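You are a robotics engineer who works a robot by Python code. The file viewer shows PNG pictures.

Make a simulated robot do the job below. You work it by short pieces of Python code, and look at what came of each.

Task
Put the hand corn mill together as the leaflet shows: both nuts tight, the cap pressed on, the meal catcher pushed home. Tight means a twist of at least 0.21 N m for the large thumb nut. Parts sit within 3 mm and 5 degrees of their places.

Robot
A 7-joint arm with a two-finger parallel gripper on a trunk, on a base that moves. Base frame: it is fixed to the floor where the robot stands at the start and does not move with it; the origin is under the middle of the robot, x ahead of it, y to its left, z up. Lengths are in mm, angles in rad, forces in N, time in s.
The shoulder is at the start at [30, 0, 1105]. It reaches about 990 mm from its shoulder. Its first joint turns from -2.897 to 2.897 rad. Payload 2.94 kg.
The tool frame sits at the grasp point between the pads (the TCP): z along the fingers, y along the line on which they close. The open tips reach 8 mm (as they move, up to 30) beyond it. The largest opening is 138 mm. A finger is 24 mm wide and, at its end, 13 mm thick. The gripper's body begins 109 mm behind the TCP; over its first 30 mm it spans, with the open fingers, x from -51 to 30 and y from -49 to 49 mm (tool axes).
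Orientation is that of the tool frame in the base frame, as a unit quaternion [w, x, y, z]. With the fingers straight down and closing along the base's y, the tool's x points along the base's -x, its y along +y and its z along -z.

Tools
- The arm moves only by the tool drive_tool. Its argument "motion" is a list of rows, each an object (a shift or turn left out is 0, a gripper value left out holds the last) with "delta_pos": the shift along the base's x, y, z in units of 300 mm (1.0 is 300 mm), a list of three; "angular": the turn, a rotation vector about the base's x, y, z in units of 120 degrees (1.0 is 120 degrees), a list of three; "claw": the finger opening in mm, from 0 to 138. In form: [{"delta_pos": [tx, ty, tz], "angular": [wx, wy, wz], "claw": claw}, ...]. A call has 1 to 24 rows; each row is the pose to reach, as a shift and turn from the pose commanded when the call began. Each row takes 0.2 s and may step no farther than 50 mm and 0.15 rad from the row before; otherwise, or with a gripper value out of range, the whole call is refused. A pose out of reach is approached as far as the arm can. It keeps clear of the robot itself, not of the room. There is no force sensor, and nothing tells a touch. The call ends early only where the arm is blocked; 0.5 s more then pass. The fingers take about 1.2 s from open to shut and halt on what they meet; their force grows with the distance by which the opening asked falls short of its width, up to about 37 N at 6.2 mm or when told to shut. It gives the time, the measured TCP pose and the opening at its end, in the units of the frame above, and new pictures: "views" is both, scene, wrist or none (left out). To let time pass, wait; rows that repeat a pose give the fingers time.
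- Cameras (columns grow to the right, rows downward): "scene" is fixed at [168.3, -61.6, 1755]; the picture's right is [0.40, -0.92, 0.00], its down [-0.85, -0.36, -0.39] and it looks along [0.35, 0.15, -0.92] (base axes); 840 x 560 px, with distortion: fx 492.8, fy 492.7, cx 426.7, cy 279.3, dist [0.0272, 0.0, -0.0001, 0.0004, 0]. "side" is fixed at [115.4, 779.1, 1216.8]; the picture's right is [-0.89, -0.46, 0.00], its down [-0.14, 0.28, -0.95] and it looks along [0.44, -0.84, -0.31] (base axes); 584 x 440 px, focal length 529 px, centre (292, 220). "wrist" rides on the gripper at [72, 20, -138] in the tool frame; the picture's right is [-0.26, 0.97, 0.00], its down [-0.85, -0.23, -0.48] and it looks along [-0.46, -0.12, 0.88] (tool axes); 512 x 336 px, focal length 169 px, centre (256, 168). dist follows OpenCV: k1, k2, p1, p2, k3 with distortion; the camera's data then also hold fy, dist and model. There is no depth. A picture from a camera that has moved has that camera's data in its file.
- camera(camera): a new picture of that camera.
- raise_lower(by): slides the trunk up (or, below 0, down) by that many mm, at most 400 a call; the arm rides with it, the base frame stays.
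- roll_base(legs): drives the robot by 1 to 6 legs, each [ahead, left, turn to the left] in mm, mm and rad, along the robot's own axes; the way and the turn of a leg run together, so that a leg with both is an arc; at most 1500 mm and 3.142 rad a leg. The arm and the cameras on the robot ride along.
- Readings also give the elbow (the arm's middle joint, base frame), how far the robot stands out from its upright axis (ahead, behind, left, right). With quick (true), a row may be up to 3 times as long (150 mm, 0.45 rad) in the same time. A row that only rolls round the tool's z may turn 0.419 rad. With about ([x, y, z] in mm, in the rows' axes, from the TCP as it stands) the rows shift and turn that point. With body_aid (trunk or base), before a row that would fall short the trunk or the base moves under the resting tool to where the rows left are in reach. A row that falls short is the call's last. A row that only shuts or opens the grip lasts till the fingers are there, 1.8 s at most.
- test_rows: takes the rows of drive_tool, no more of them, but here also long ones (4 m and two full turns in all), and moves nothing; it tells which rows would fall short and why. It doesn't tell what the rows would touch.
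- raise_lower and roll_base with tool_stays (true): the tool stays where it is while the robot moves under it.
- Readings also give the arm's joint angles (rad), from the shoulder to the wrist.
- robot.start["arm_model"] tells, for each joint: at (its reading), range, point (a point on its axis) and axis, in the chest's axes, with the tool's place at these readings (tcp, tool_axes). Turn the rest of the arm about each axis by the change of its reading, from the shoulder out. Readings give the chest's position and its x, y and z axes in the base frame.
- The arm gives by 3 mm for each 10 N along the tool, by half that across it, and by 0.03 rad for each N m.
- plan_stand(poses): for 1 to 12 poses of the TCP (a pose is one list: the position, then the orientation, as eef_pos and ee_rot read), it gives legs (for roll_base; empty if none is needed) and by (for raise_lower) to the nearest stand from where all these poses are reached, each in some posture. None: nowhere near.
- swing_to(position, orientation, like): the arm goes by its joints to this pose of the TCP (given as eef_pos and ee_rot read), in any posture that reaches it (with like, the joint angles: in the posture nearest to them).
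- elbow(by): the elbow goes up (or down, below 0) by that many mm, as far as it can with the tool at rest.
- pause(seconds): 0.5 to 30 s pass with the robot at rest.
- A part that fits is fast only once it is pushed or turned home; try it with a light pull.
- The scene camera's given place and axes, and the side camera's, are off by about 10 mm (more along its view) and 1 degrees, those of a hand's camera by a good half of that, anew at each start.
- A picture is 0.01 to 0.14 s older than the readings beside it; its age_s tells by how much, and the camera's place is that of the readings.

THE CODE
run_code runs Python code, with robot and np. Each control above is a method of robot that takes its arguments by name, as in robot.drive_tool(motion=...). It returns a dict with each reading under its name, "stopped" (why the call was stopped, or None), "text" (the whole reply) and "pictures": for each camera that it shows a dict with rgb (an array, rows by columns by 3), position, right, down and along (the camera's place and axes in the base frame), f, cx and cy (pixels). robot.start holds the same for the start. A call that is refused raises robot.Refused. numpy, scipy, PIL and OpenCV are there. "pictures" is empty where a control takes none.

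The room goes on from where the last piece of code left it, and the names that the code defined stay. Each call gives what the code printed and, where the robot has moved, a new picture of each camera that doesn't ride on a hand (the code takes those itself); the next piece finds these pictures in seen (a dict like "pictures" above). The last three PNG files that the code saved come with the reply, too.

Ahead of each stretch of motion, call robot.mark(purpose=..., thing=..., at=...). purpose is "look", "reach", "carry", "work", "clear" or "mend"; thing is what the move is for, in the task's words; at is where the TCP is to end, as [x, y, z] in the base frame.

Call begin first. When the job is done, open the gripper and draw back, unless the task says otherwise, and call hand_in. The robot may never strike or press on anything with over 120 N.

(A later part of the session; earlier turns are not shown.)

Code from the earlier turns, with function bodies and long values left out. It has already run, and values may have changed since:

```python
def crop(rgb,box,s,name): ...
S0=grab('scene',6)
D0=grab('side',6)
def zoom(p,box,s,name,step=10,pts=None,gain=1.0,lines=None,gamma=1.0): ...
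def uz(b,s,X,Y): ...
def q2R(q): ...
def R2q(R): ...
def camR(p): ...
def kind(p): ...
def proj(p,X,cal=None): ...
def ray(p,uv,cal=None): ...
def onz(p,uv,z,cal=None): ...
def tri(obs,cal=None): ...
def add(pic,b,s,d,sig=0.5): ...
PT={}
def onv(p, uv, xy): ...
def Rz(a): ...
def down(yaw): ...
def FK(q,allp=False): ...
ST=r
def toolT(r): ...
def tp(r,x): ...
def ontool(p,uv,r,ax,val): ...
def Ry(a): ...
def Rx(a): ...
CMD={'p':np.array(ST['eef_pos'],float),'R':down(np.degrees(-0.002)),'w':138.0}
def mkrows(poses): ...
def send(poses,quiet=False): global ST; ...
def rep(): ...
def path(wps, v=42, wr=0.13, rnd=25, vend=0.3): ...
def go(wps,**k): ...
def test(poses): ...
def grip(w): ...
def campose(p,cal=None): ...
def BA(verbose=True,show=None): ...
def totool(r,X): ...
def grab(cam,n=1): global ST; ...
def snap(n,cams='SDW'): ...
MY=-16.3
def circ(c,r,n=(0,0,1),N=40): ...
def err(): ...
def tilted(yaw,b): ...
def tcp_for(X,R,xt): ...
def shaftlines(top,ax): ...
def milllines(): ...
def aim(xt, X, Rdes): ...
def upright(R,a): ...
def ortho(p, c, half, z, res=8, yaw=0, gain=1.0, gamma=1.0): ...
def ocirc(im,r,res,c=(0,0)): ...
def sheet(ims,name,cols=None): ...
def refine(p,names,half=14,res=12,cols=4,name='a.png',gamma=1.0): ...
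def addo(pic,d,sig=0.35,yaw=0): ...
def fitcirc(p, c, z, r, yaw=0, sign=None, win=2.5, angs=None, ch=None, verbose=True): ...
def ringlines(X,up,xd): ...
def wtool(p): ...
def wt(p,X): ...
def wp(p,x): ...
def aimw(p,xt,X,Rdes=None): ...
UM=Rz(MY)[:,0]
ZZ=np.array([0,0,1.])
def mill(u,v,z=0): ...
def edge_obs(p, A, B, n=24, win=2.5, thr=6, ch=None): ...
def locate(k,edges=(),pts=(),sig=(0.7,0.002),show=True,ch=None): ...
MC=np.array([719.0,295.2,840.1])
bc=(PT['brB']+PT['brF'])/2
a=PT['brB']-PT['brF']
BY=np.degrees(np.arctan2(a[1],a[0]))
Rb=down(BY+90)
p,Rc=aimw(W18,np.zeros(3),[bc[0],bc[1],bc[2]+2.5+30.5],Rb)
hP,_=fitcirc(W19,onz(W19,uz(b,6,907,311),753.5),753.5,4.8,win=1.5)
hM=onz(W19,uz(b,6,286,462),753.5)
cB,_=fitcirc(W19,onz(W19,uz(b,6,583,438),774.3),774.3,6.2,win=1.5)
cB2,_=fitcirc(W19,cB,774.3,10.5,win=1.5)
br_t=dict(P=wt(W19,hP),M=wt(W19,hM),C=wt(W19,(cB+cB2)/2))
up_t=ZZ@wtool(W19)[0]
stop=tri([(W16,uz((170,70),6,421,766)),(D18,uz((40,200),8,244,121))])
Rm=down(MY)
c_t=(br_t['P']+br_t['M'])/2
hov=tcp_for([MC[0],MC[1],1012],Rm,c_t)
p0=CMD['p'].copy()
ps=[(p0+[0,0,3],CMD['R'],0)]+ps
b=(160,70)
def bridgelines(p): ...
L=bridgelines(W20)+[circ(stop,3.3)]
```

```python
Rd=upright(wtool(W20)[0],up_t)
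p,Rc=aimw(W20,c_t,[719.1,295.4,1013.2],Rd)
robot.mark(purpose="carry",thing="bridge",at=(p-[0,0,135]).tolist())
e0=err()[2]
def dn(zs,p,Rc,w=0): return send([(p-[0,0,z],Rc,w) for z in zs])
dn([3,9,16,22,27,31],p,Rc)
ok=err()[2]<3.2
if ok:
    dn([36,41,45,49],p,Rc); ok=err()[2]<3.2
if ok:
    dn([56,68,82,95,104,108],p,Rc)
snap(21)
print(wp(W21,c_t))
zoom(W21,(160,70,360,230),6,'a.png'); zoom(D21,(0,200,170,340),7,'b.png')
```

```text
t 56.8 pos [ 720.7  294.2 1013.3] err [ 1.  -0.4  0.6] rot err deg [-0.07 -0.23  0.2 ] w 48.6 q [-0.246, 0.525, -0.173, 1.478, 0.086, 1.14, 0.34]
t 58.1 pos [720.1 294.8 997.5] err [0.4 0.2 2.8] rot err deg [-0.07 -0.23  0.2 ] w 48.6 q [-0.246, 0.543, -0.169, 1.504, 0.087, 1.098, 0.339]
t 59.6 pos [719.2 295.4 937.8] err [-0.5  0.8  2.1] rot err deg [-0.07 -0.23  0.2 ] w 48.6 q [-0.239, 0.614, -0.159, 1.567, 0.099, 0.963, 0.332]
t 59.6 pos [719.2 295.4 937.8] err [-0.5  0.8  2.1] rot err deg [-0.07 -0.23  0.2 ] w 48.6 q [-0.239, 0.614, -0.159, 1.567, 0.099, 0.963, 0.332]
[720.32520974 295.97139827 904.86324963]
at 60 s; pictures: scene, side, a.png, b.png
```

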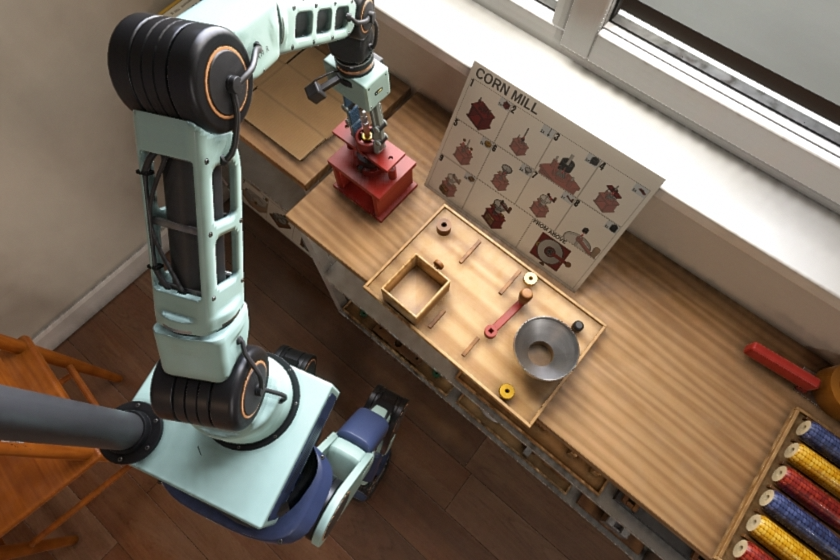

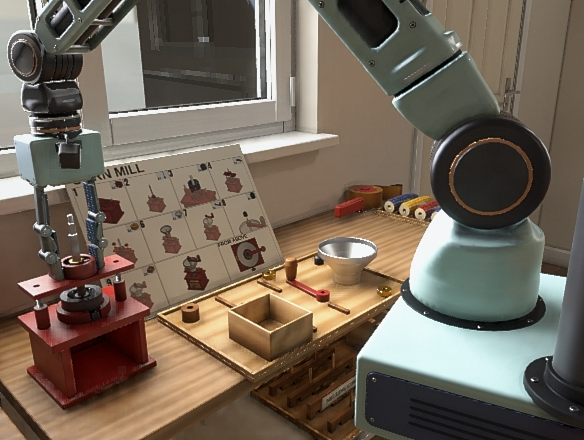

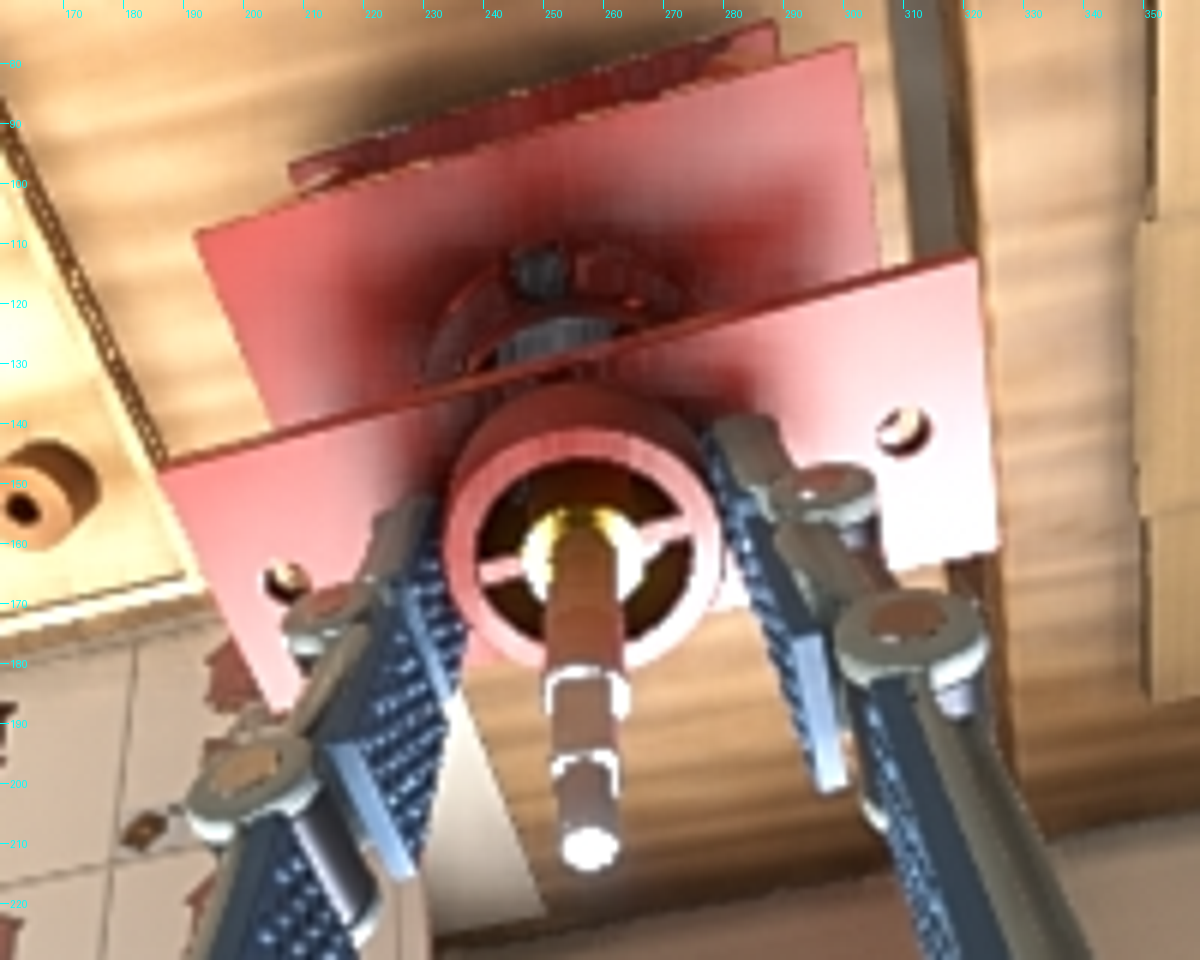

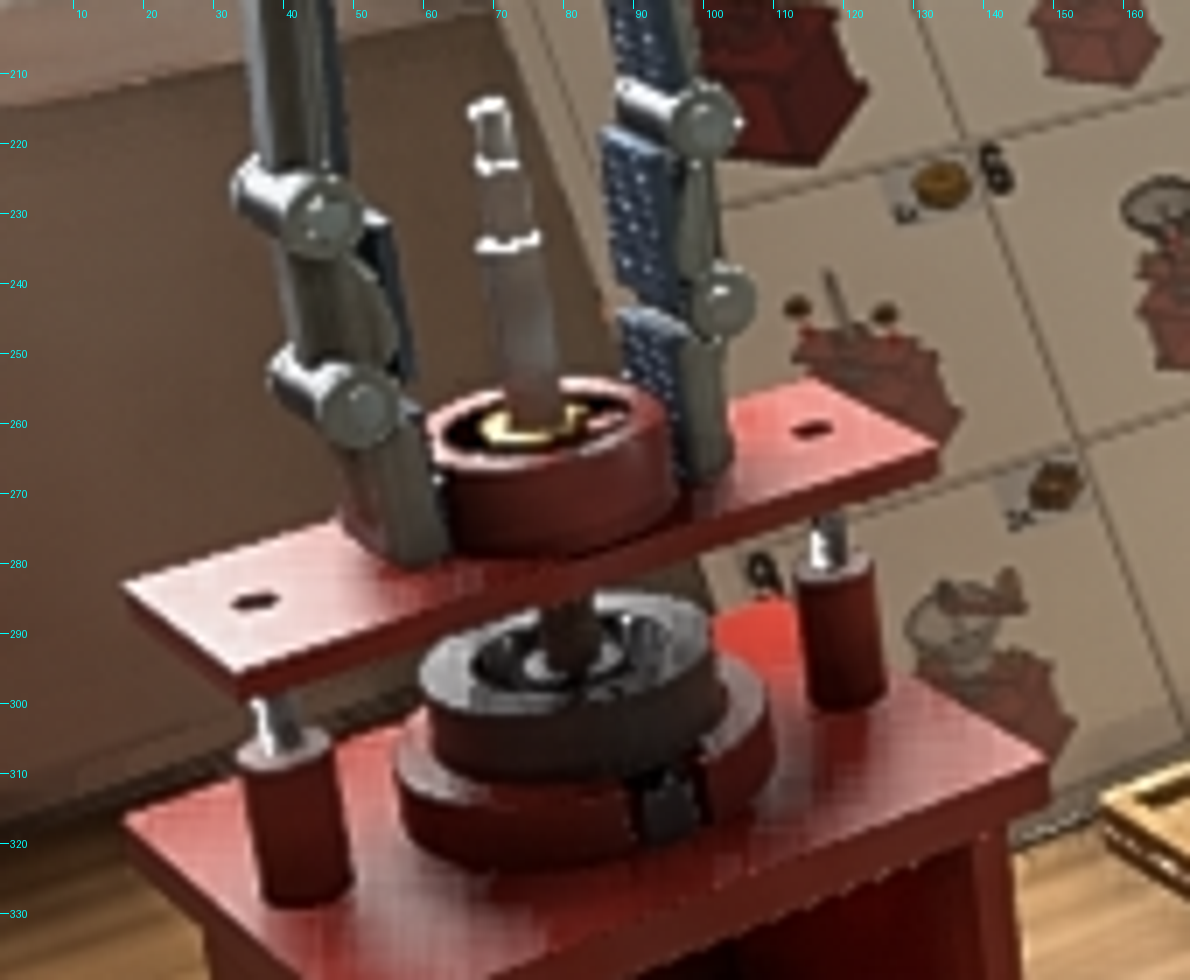

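```python
b=(160,70)
E=locate('W21',[(mill(-60,75),mill(-60,-75)),(mill(-60,75),mill(-10,75)),(mill(-60,-75),mill(-15,-75))],[(mill(-60,75),uz(b,6,855,41)),(mill(-60,-75),uz(b,6,194,234))],ch=(1,-1.3,0))
for k in br_t: print(k,wp(W21,br_t[k]))
print('centre',wp(W21,c_t),'studs',mill(0,60),mill(0,-60))
print('shaft top',tri([(W21,uz(b,6,589,848)),(D21,uz((0,200),7,488,107))]))
L=bridgelines(W21)+milllines()
zoom(W21,(160,70,360,230),6,'a.png',lines=[proj(W21,l) for l in L]); zoom(D21,(0,230,170,340),7,'b.png',lines=[proj(D21,l) for l in L])
```

```text
W21 pose fix [-0.61 -0.69 -0.06] [ 0.05 -0.03 -0.03] n 68 med res px 0.09 [ 0.19 -0.21 -0.72  0.05]
P [736.10176537 353.31732211 904.47971599]
M [702.42261036 238.19340668 904.54472979]
C [719.12952404 295.94355173 925.31201136]
centre [719.26218787 295.75536439 904.51222289] studs [735.84000254 352.78831752 840.1       ] [702.15999746 237.61168248 840.1       ]
shaft top [719.62438727 296.221306   994.04212847]
at 60 s; pictures: a.png, b.png
```

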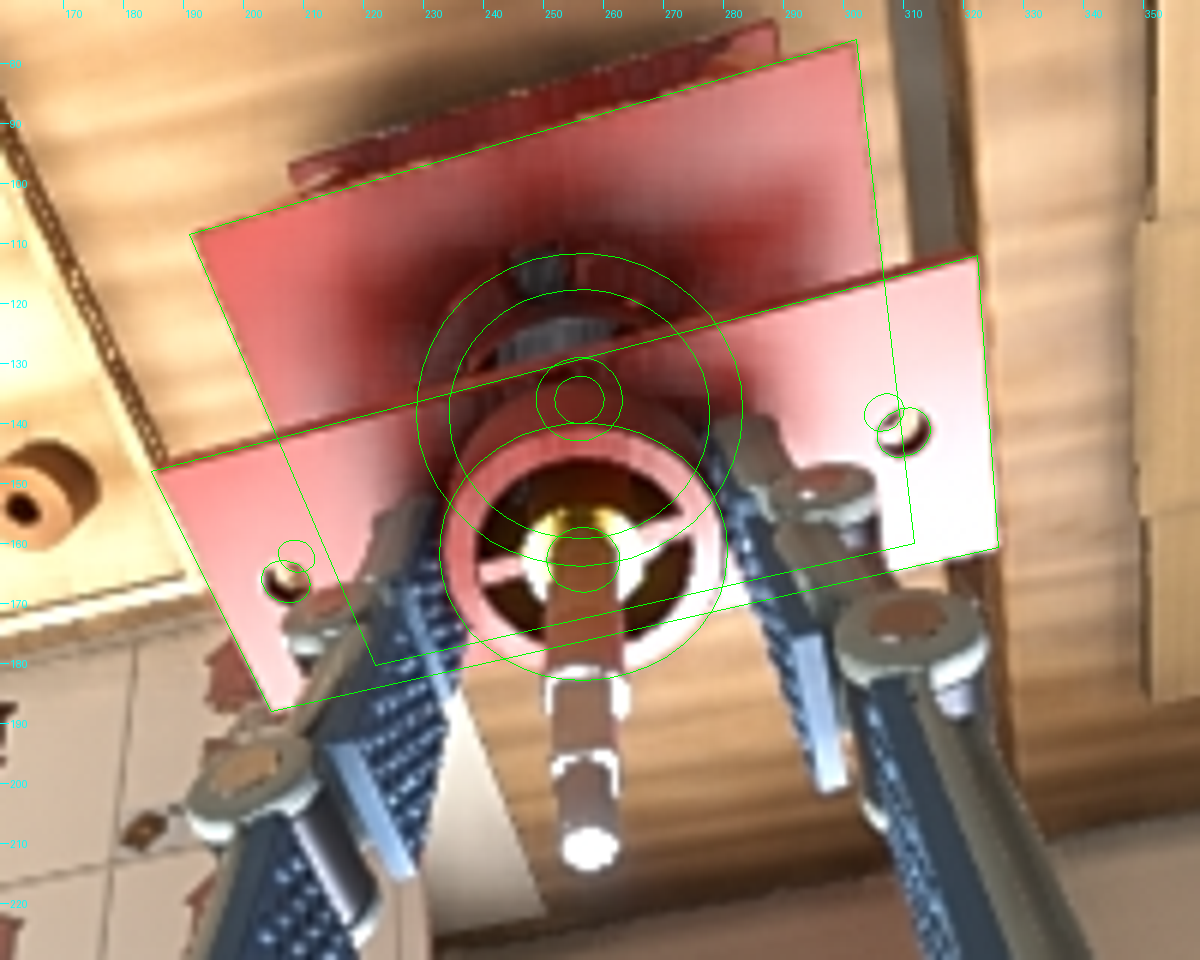

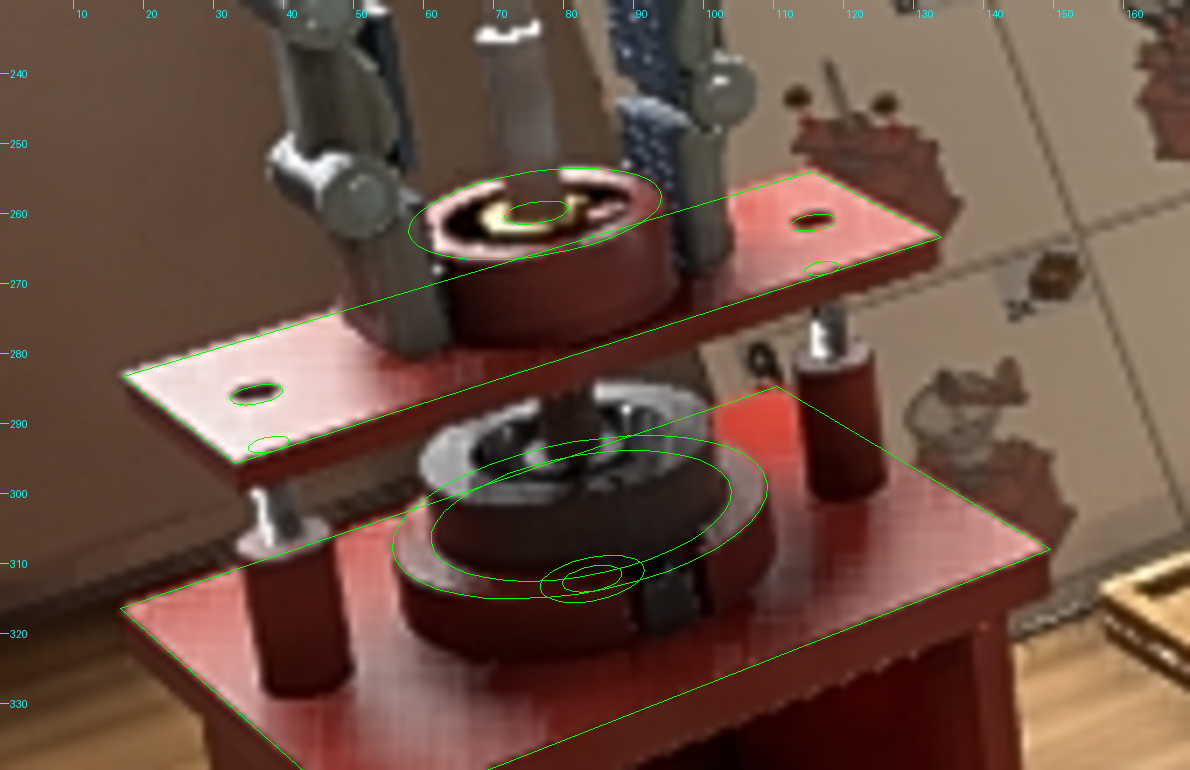

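```python
p=CMD['p']+[-0.25,-0.5,0]; Rc=CMD['R']
dn([2,5,8,11],p,Rc)
if err()[2]<3.4: dn([16,21,25,27.5],p,Rc)
snap(22); print(wp(W22,c_t))
zoom(W22,(160,70,360,250),6,'a.png'); zoom(D22,(0,230,170,340),7,'b.png')
```

```text
t 60.8 pos [719.2 294.4 923.7] err [-0.2  0.3 -1. ] rot err deg [-0.07 -0.23  0.2 ] w 48.6 q [-0.236, 0.628, -0.155, 1.583, 0.103, 0.935, 0.328]
t 61.7 pos [718.6 293.8 913.2] err [-0.8 -0.3  5. ] rot err deg [-0.07 -0.23  0.2 ] w 48.6 q [-0.234, 0.653, -0.154, 1.583, 0.106, 0.911, 0.326]
t 61.7 pos [718.6 293.8 913.2] err [-0.8 -0.3  5. ] rot err deg [-0.07 -0.23  0.2 ] w 48.6 q [-0.234, 0.653, -0.154, 1.583, 0.106, 0.911, 0.326]
[719.37065402 294.07456579 881.36544074]
at 62 s; pictures: scene, side, a.png, b.png
```

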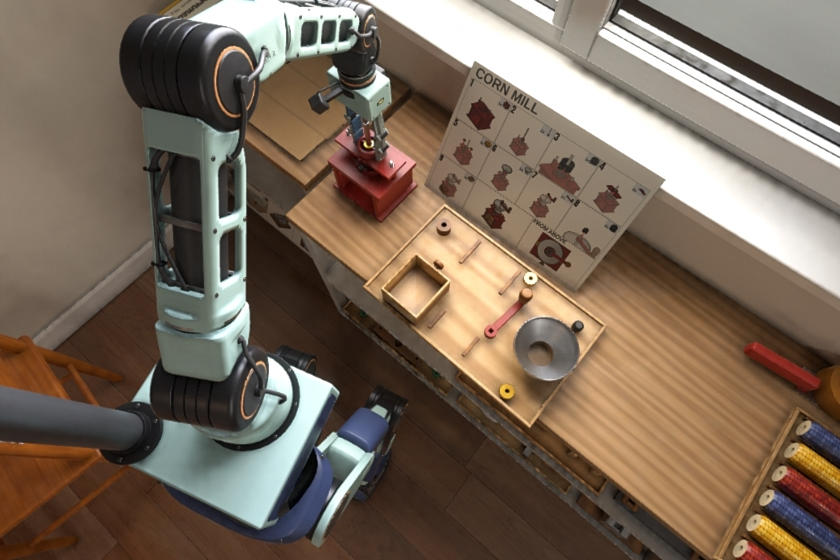

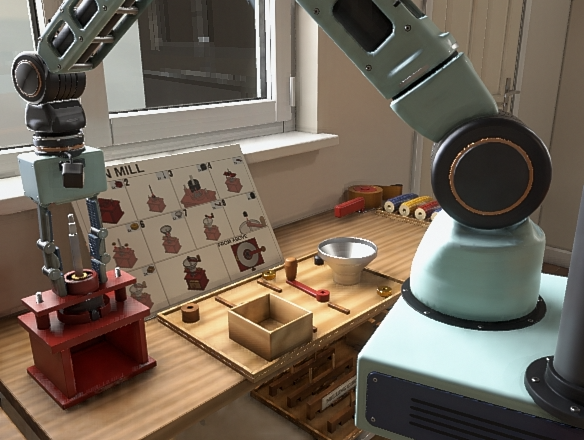

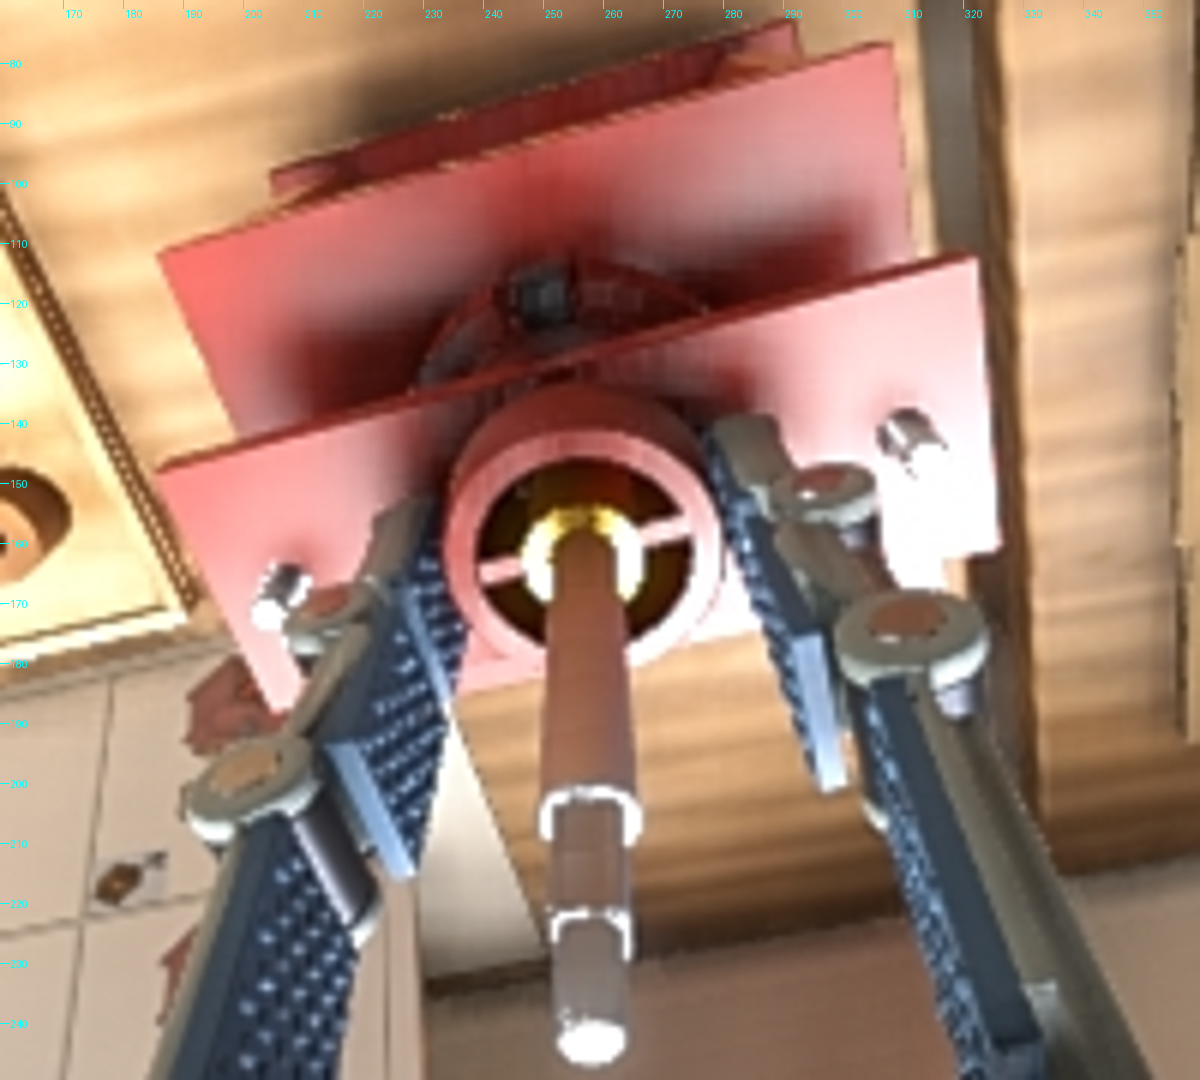

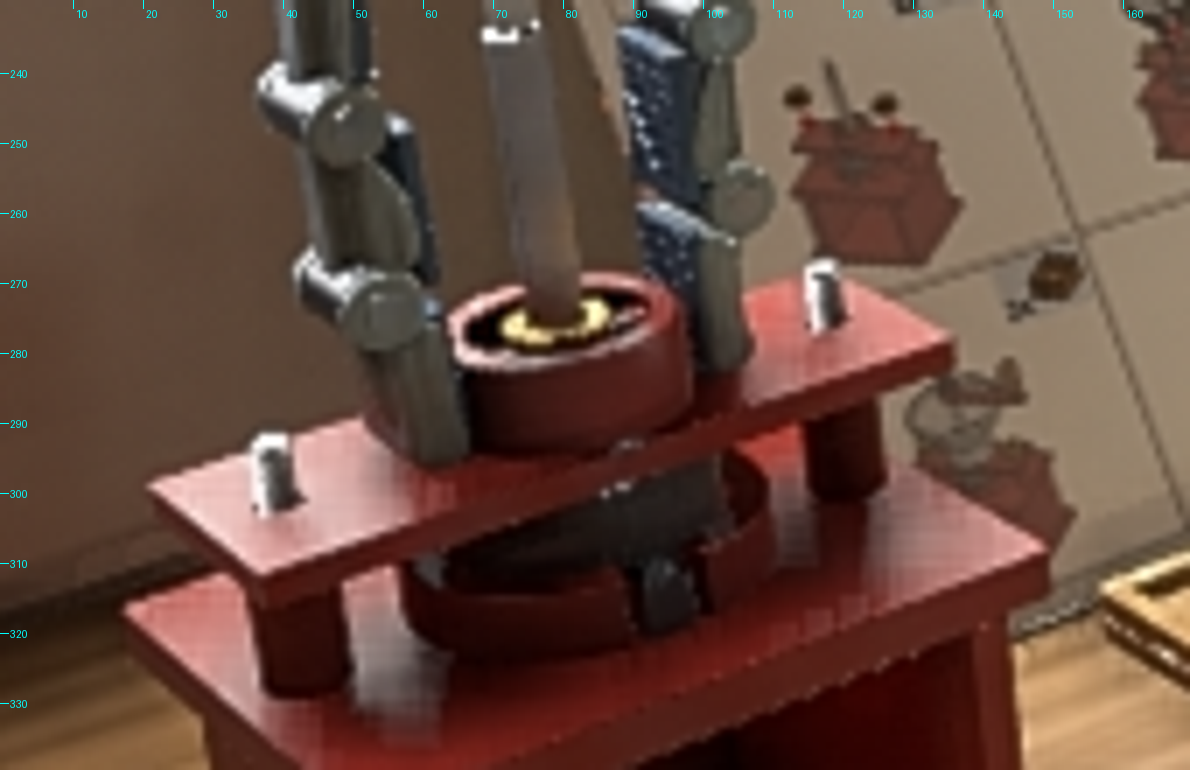

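```python
b=(160,70)
E=locate('W22',[(mill(-60,75),mill(-60,-75)),(mill(-60,75),mill(-10,75)),(mill(-60,-75),mill(-15,-75))],[(mill(-60,75),uz(b,6,891,41)),(mill(-60,-75),uz(b,6,157,256))],ch=(1,-1.3,0))
for k in br_t: print(k,wp(W22,br_t[k]))
print('post top',onv(W9,uz((180,20),9,704,338),mill(0,-60)),onv(W2,uz((295,15),7,1049,432),mill(0,60)),onv(D0,uz((10,260),7,215,330),mill(0,60)),onv(D0,uz((10,260),7,763,147),mill(0,-60)))
print('plate corners',onv(D22,uz((0,230),7,258,577),mill(-28,75)),onv(D22,uz((0,230),7,261,612),mill(-28,75)),onv(D22,uz((0,230),7,951,337),mill(-28,-75)),onv(D22,uz((0,230),7,954,368),mill(-28,-75)))
print('in tray',onv(D0,uz((260,225),8,535,818),PT['brFL']),onv(D0,uz((260,225),8,536,843),PT['brFL']))
zoom(D22,(15,255,145,335),9,'b.png',gain=1.8)
```

```text
W22 pose fix [ 0.13 -1.27  0.8 ] [ 0.03  0.03 -0.03] n 65 med res px 0.11 [ 0.48 -0.12 -0.4  -0.16]
P [735.6307554  352.24941366 880.00715289]
M [701.95927999 237.12323387 880.01630698]
C [718.64705238 294.86888169 900.81146536]
post top (np.float64(872.4), np.float64(-0.5)) (np.float64(872.7), np.float64(0.5)) (np.float64(872.2), np.float64(-0.0)) (np.float64(871.9), np.float64(0.1))
plate corners (np.float64(880.1), np.float64(-0.2)) (np.float64(872.7), np.float64(-0.7)) (np.float64(880.7), np.float64(-0.8)) (np.float64(873.2), np.float64(-0.9))
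in tray (np.float64(752.6), np.float64(-0.3)) (np.float64(746.4), np.float64(0.1))
at 62 s; pictures: b.png
```

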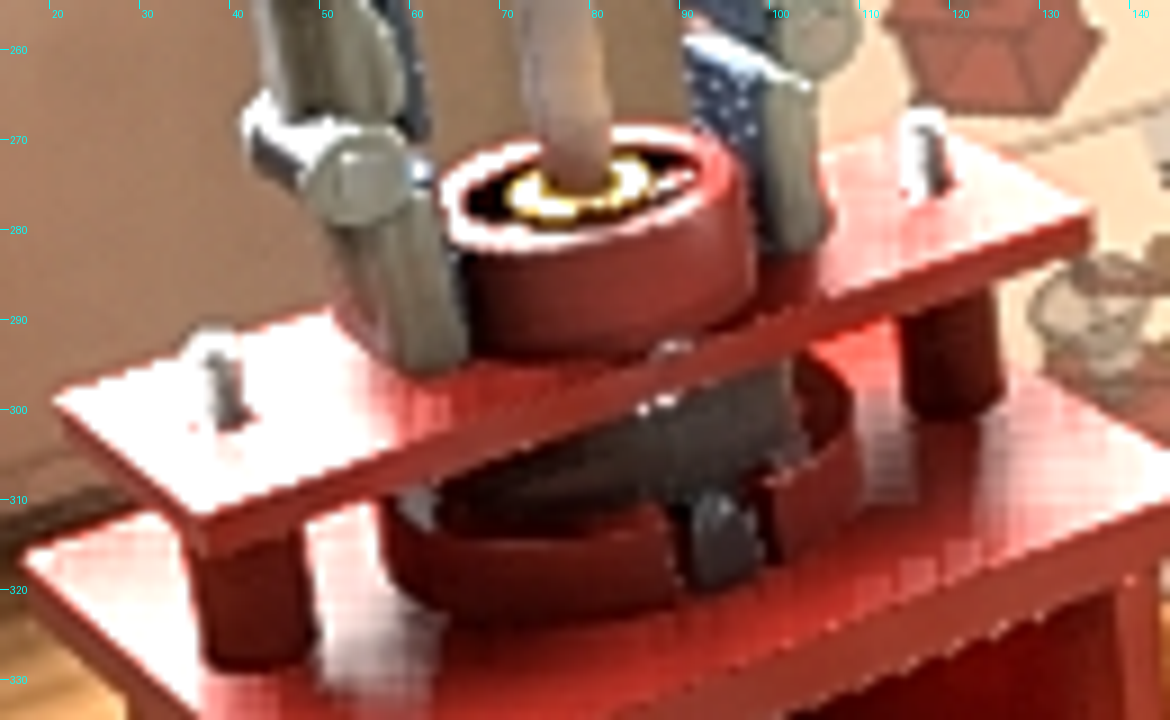

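```python
Rc=CMD['R']; p0=CMD['p']+[0,0,3]
robot.mark(purpose="clear",thing="bridge",at=(p0+[0,0,35]-75*UM).tolist())
send([(p0,Rc,0),(p0,Rc,60)],True)
nB=PT['nutB']; pre=np.array([nB[0],nB[1],748.7+30+40]); Rn=down(-17)
ps=path([(p0+[0,0,28],Rc,60),(p0+[0,0,36]-75*UM,Rc,58),([pre[0]-5,pre[1]+40,900],Rn,46),(pre,Rn,44)],v=38,rnd=20); print(len(ps)); test(ps)
robot.mark(purpose="reach",thing="thumb nut",at=pre.tolist())
send(ps,True); snap(23)
c,r=fitcirc(W23,nB,760.7,4.6,win=2); print(nB)
sheet([ocirc(ortho(W23,nB,45,760.7,8,-17),15,8),zoom(D23,(10,200,160,340),5,None)],'a.png')
zoom(W23,(0,0,512,336),2.5,'c.png',step=20)
```

```text
18
every row is in reach
t 66.4 pos [ 637.  -112.4  820.8] err [1.  0.2 2.1] rot err deg [0.24 0.08 0.09] w 44.7 q [0.522, 0.873, -0.185, 1.482, 0.199, 0.808, -0.485]
circle [ 635.96 -113.23] r 3.96 rms 0.13
[ 636.002611   -112.64208304  760.74193362]
at 66 s; pictures: scene, side, a.png, c.png
```

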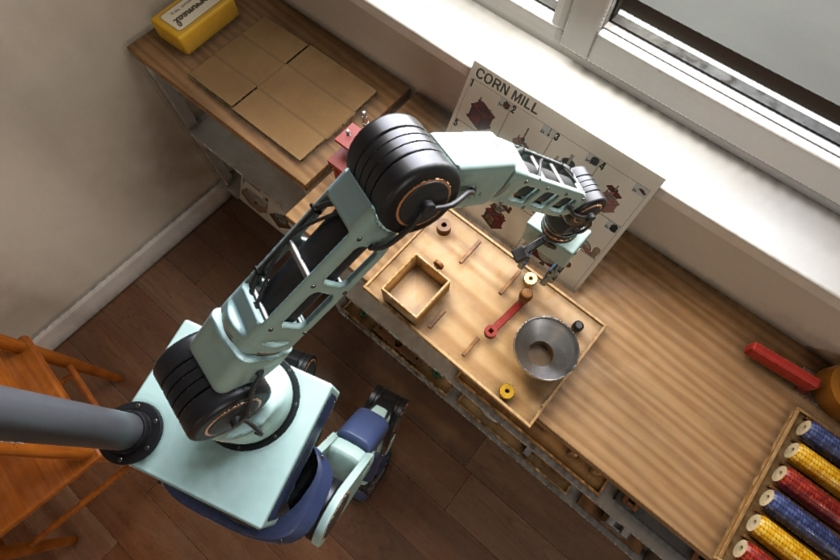

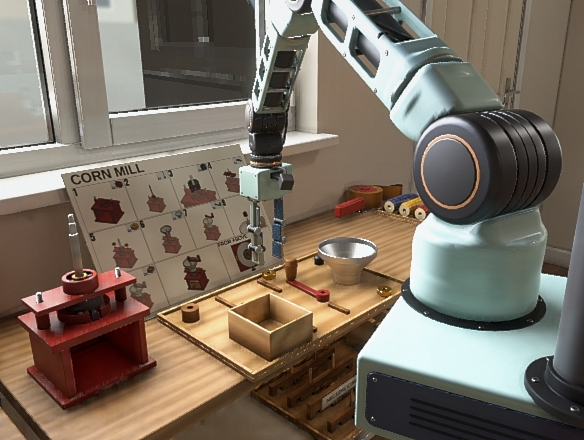

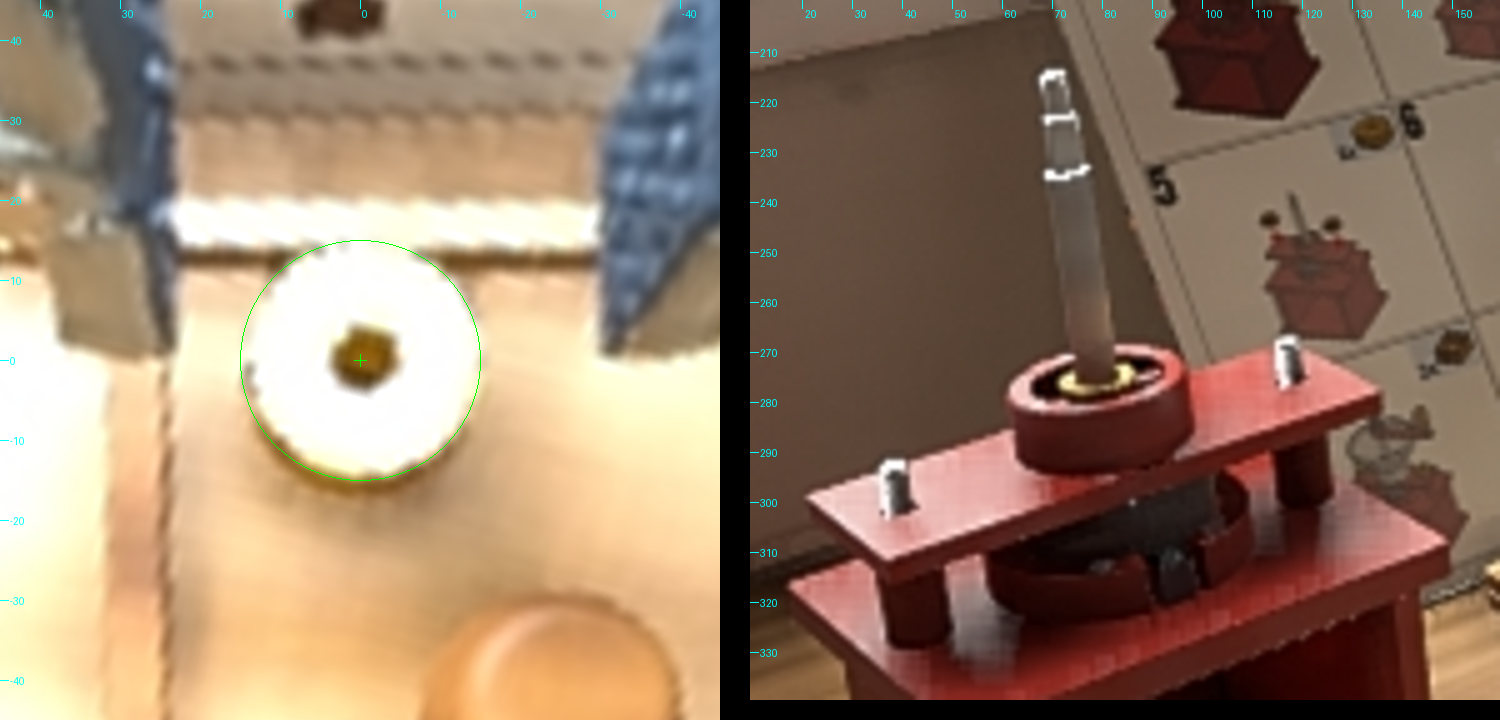

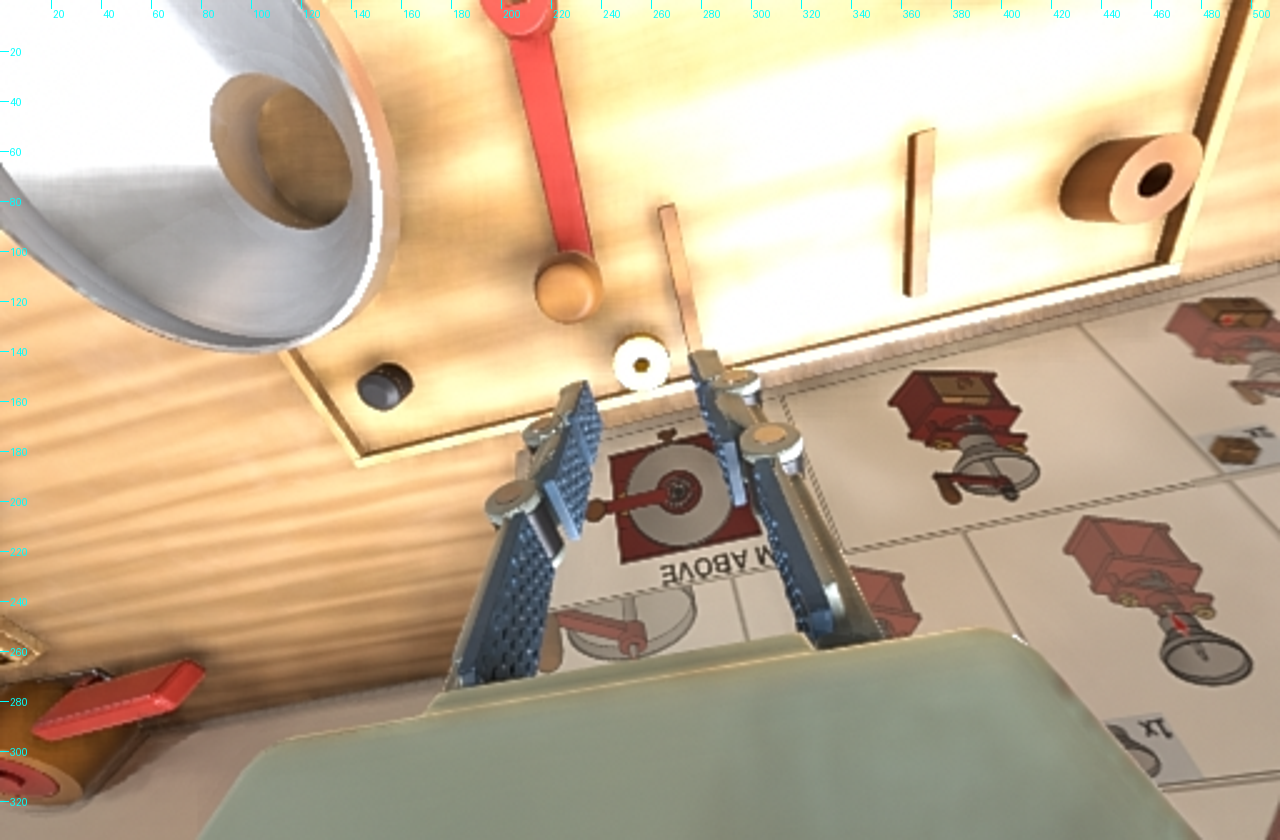

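```python
print('slat',tri([(S0,uz((425,235),6,452,346)),(W13,np.array([673/2.5-.5,244/2.5-.5]))]),tri([(S0,uz((425,235),6,452,346)),(W23,np.array([666/2.5-.5,207/2.5-.5]))]))
p,Rc=aimw(W23,np.zeros(3),[c[0],c[1],784.0],Rn)
robot.mark(purpose="reach",thing="thumb nut",at=p.tolist())
send(path([(p,Rc,42)],v=18,vend=0.2)+[(p,Rc,42),(p,Rc,0)],True); snap(24)
zoom(W24,(210,115,310,200),10,'a.png',gamma=1.6); zoom(D24,(245,245,300,295),16,'b.png')
```

```text
slat [581.198918   -64.69845926 755.90170612] [580.74015022 -65.48409334 756.88536028]
t 68.5 pos [ 634.8 -112.2  785.6] err [0.  0.2 3. ] rot err deg [ 0.03 -0.06 -0.  ] w 30.2 q [0.529, 0.93, -0.173, 1.489, 0.208, 0.737, -0.492]
at 69 s; pictures: scene, side, a.png, b.png
```

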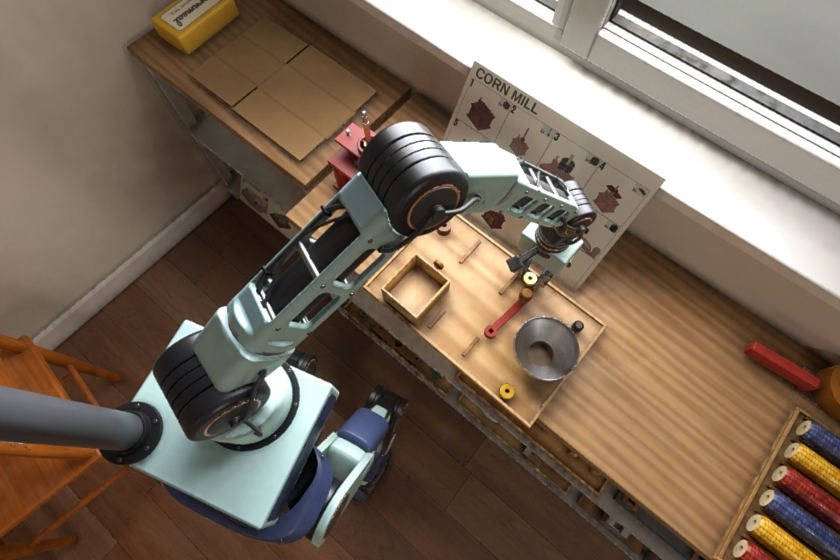

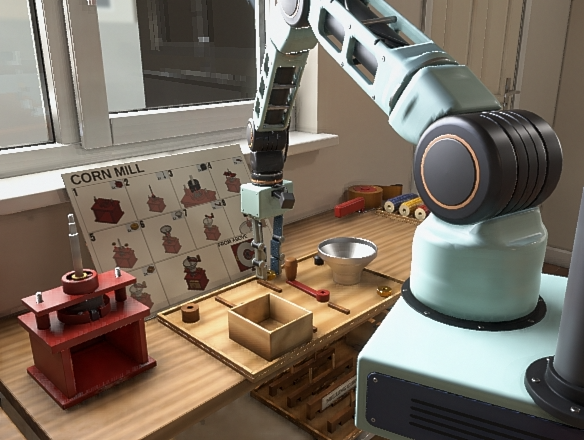

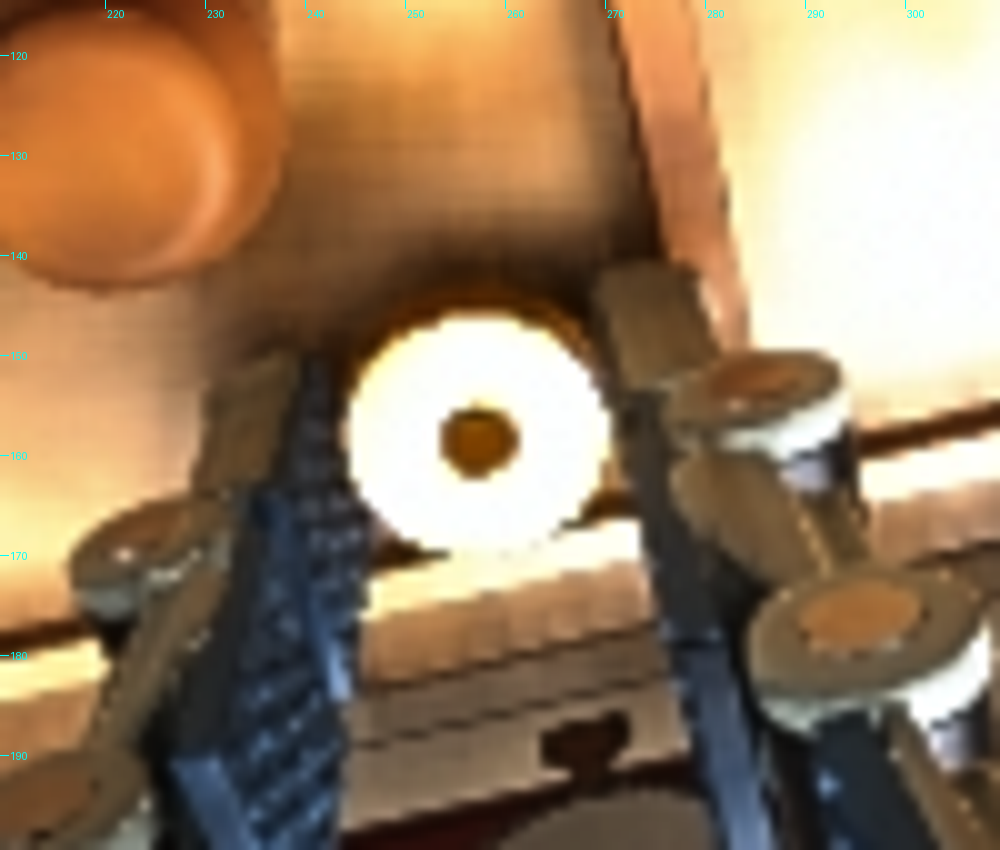

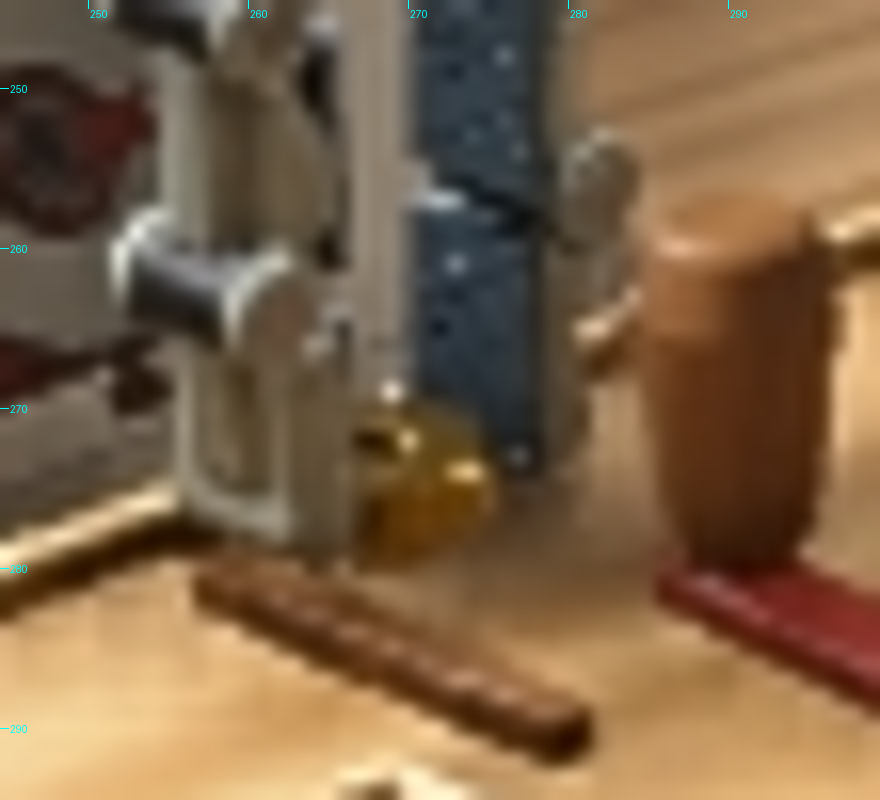

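```python
c,r=fitcirc(W24,onz(W24,uz((210,115),10,479,440),760.7),760.7,4.0,win=1.5)
nut_t=wt(W24,c); up_t=ZZ@wtool(W24)[0]; print(nut_t,up_t,wtool(W24)[1])
p0=CMD['p'].copy(); sR=mill(0,-60,53.4); Y0=166.0
hov=tcp_for(sR+[0,0,14+10],down(Y0),nut_t)
robot.mark(purpose="carry",thing="thumb nut",at=hov.tolist())
send(path([(p0+[0,0,30],None,0)],v=12,vend=0.6)); snap(25,'W')
sheet([zoom(W24,(230,135,285,185),10,None),zoom(W25,(230,135,285,185),10,None)],'a.png')
ps=path([([645,-60,905],down(25),0),([680,120,965],down(115),0),([hov[0],hov[1],hov[2]+12],down(Y0-5),0),(hov,down(Y0),0)],v=30,wr=0.148,rnd=30); print(len(ps))
```

```text
circle [ 635.92 -111.89] r 4.16 rms 0.13
[-0.5928832   0.40762864 23.92564852] [-0.00507326  0.0009312  -0.9999867 ] [ 635.11329771 -112.09223881  784.62194281]
t 69.8 pos [ 634.7 -111.7  813.6] err [-0.1  0.7  1. ] rot err deg [-0.09 -0.04  0.22] w 30.2 q [0.52, 0.876, -0.182, 1.499, 0.195, 0.778, -0.482]
t 69.8 pos [ 634.7 -111.7  813.6] err [-0.1  0.7  1. ] rot err deg [-0.09 -0.04  0.22] w 30.2 q [0.52, 0.876, -0.182, 1.499, 0.195, 0.778, -0.482]
24
at 70 s; pictures: scene, side, a.png
```

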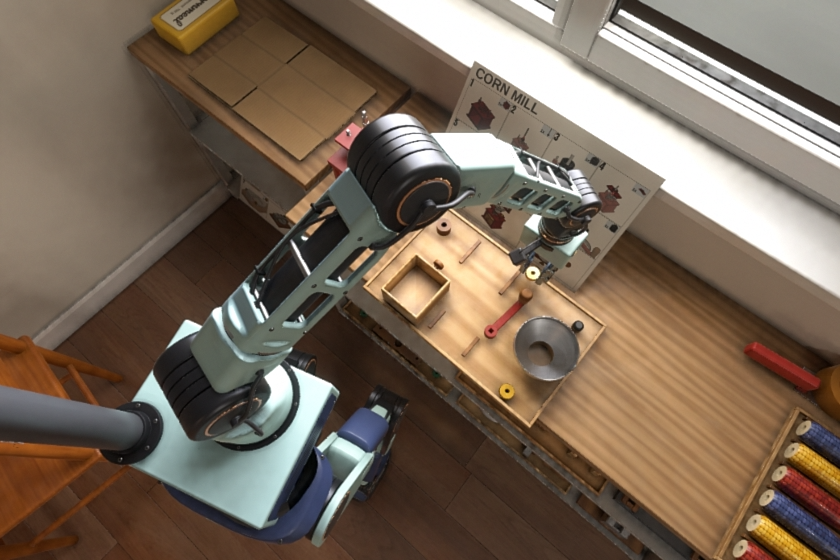

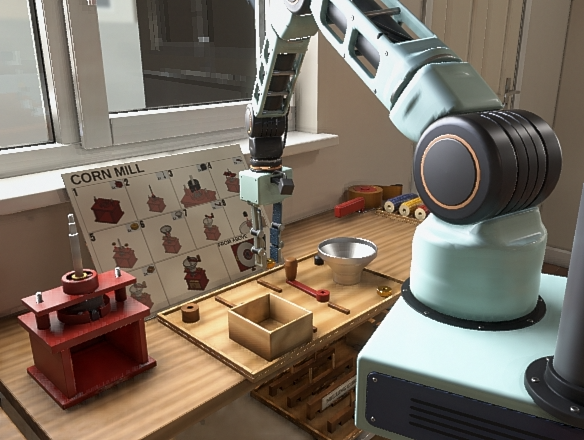

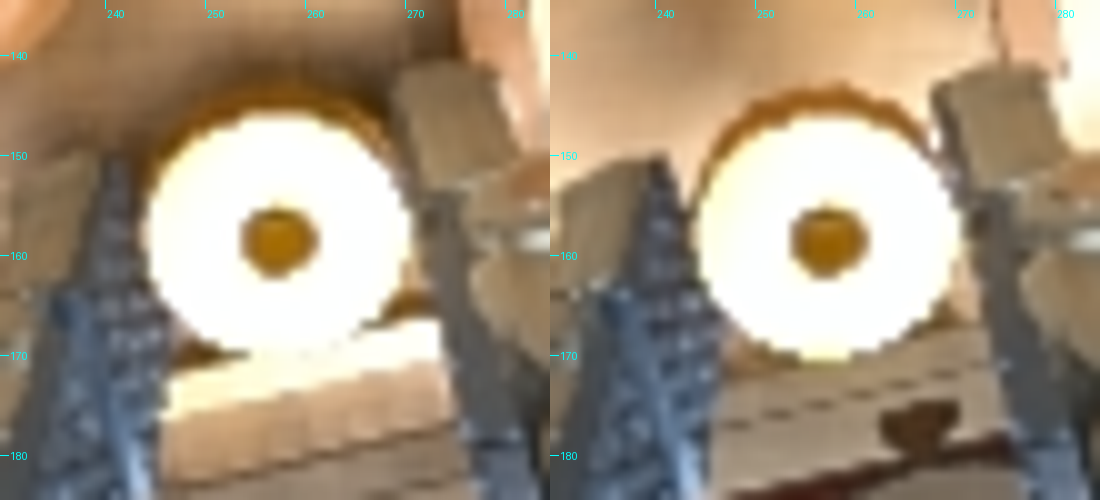

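```python
Y0=158.0; hov=tcp_for(sR+[0,0,14+9],down(Y0),nut_t)
ps=path([([645,-60,905],down(22),0),([680,120,965],down(110),0),([hov[0],hov[1],hov[2]+12],down(Y0-5),0),(hov,down(Y0),0)],v=30,wr=0.148,rnd=30); print(len(ps)); test(ps)
send(ps,True); snap(26)
print(wp(W26,nut_t),sR)
BRL=[np.array([mill(a*28,b*75,39.9) for a,b in[(1,1),(1,-1),(-1,-1),(-1,1),(1,1)]])]
X=wp(W26,nut_t); L=milllines()[4:]+BRL+[circ(X,15),circ(X,4.3),circ(X-[0,0,14],15)]
zoom(W26,(130,60,350,250),5.5,'a.png',lines=[proj(W26,l) for l in L]); zoom(D26,(70,215,160,305),12,'b.png',lines=[proj(D26,l) for l in L])
```

```text
23
every row is in reach
t 74.8 pos [703.4 236.9 942.1] err [ 0.5 -0.9  1.7] rot err deg [ 0.45 -0.09 -0.01] w 30.2 q [0.372, 0.614, 0.532, 1.648, -0.353, 0.974, -2.478]
[702.69927322 237.69008031 917.43192639] [702.15999746 237.61168248 893.5       ]
at 75 s; pictures: scene, side, a.png, b.png
```

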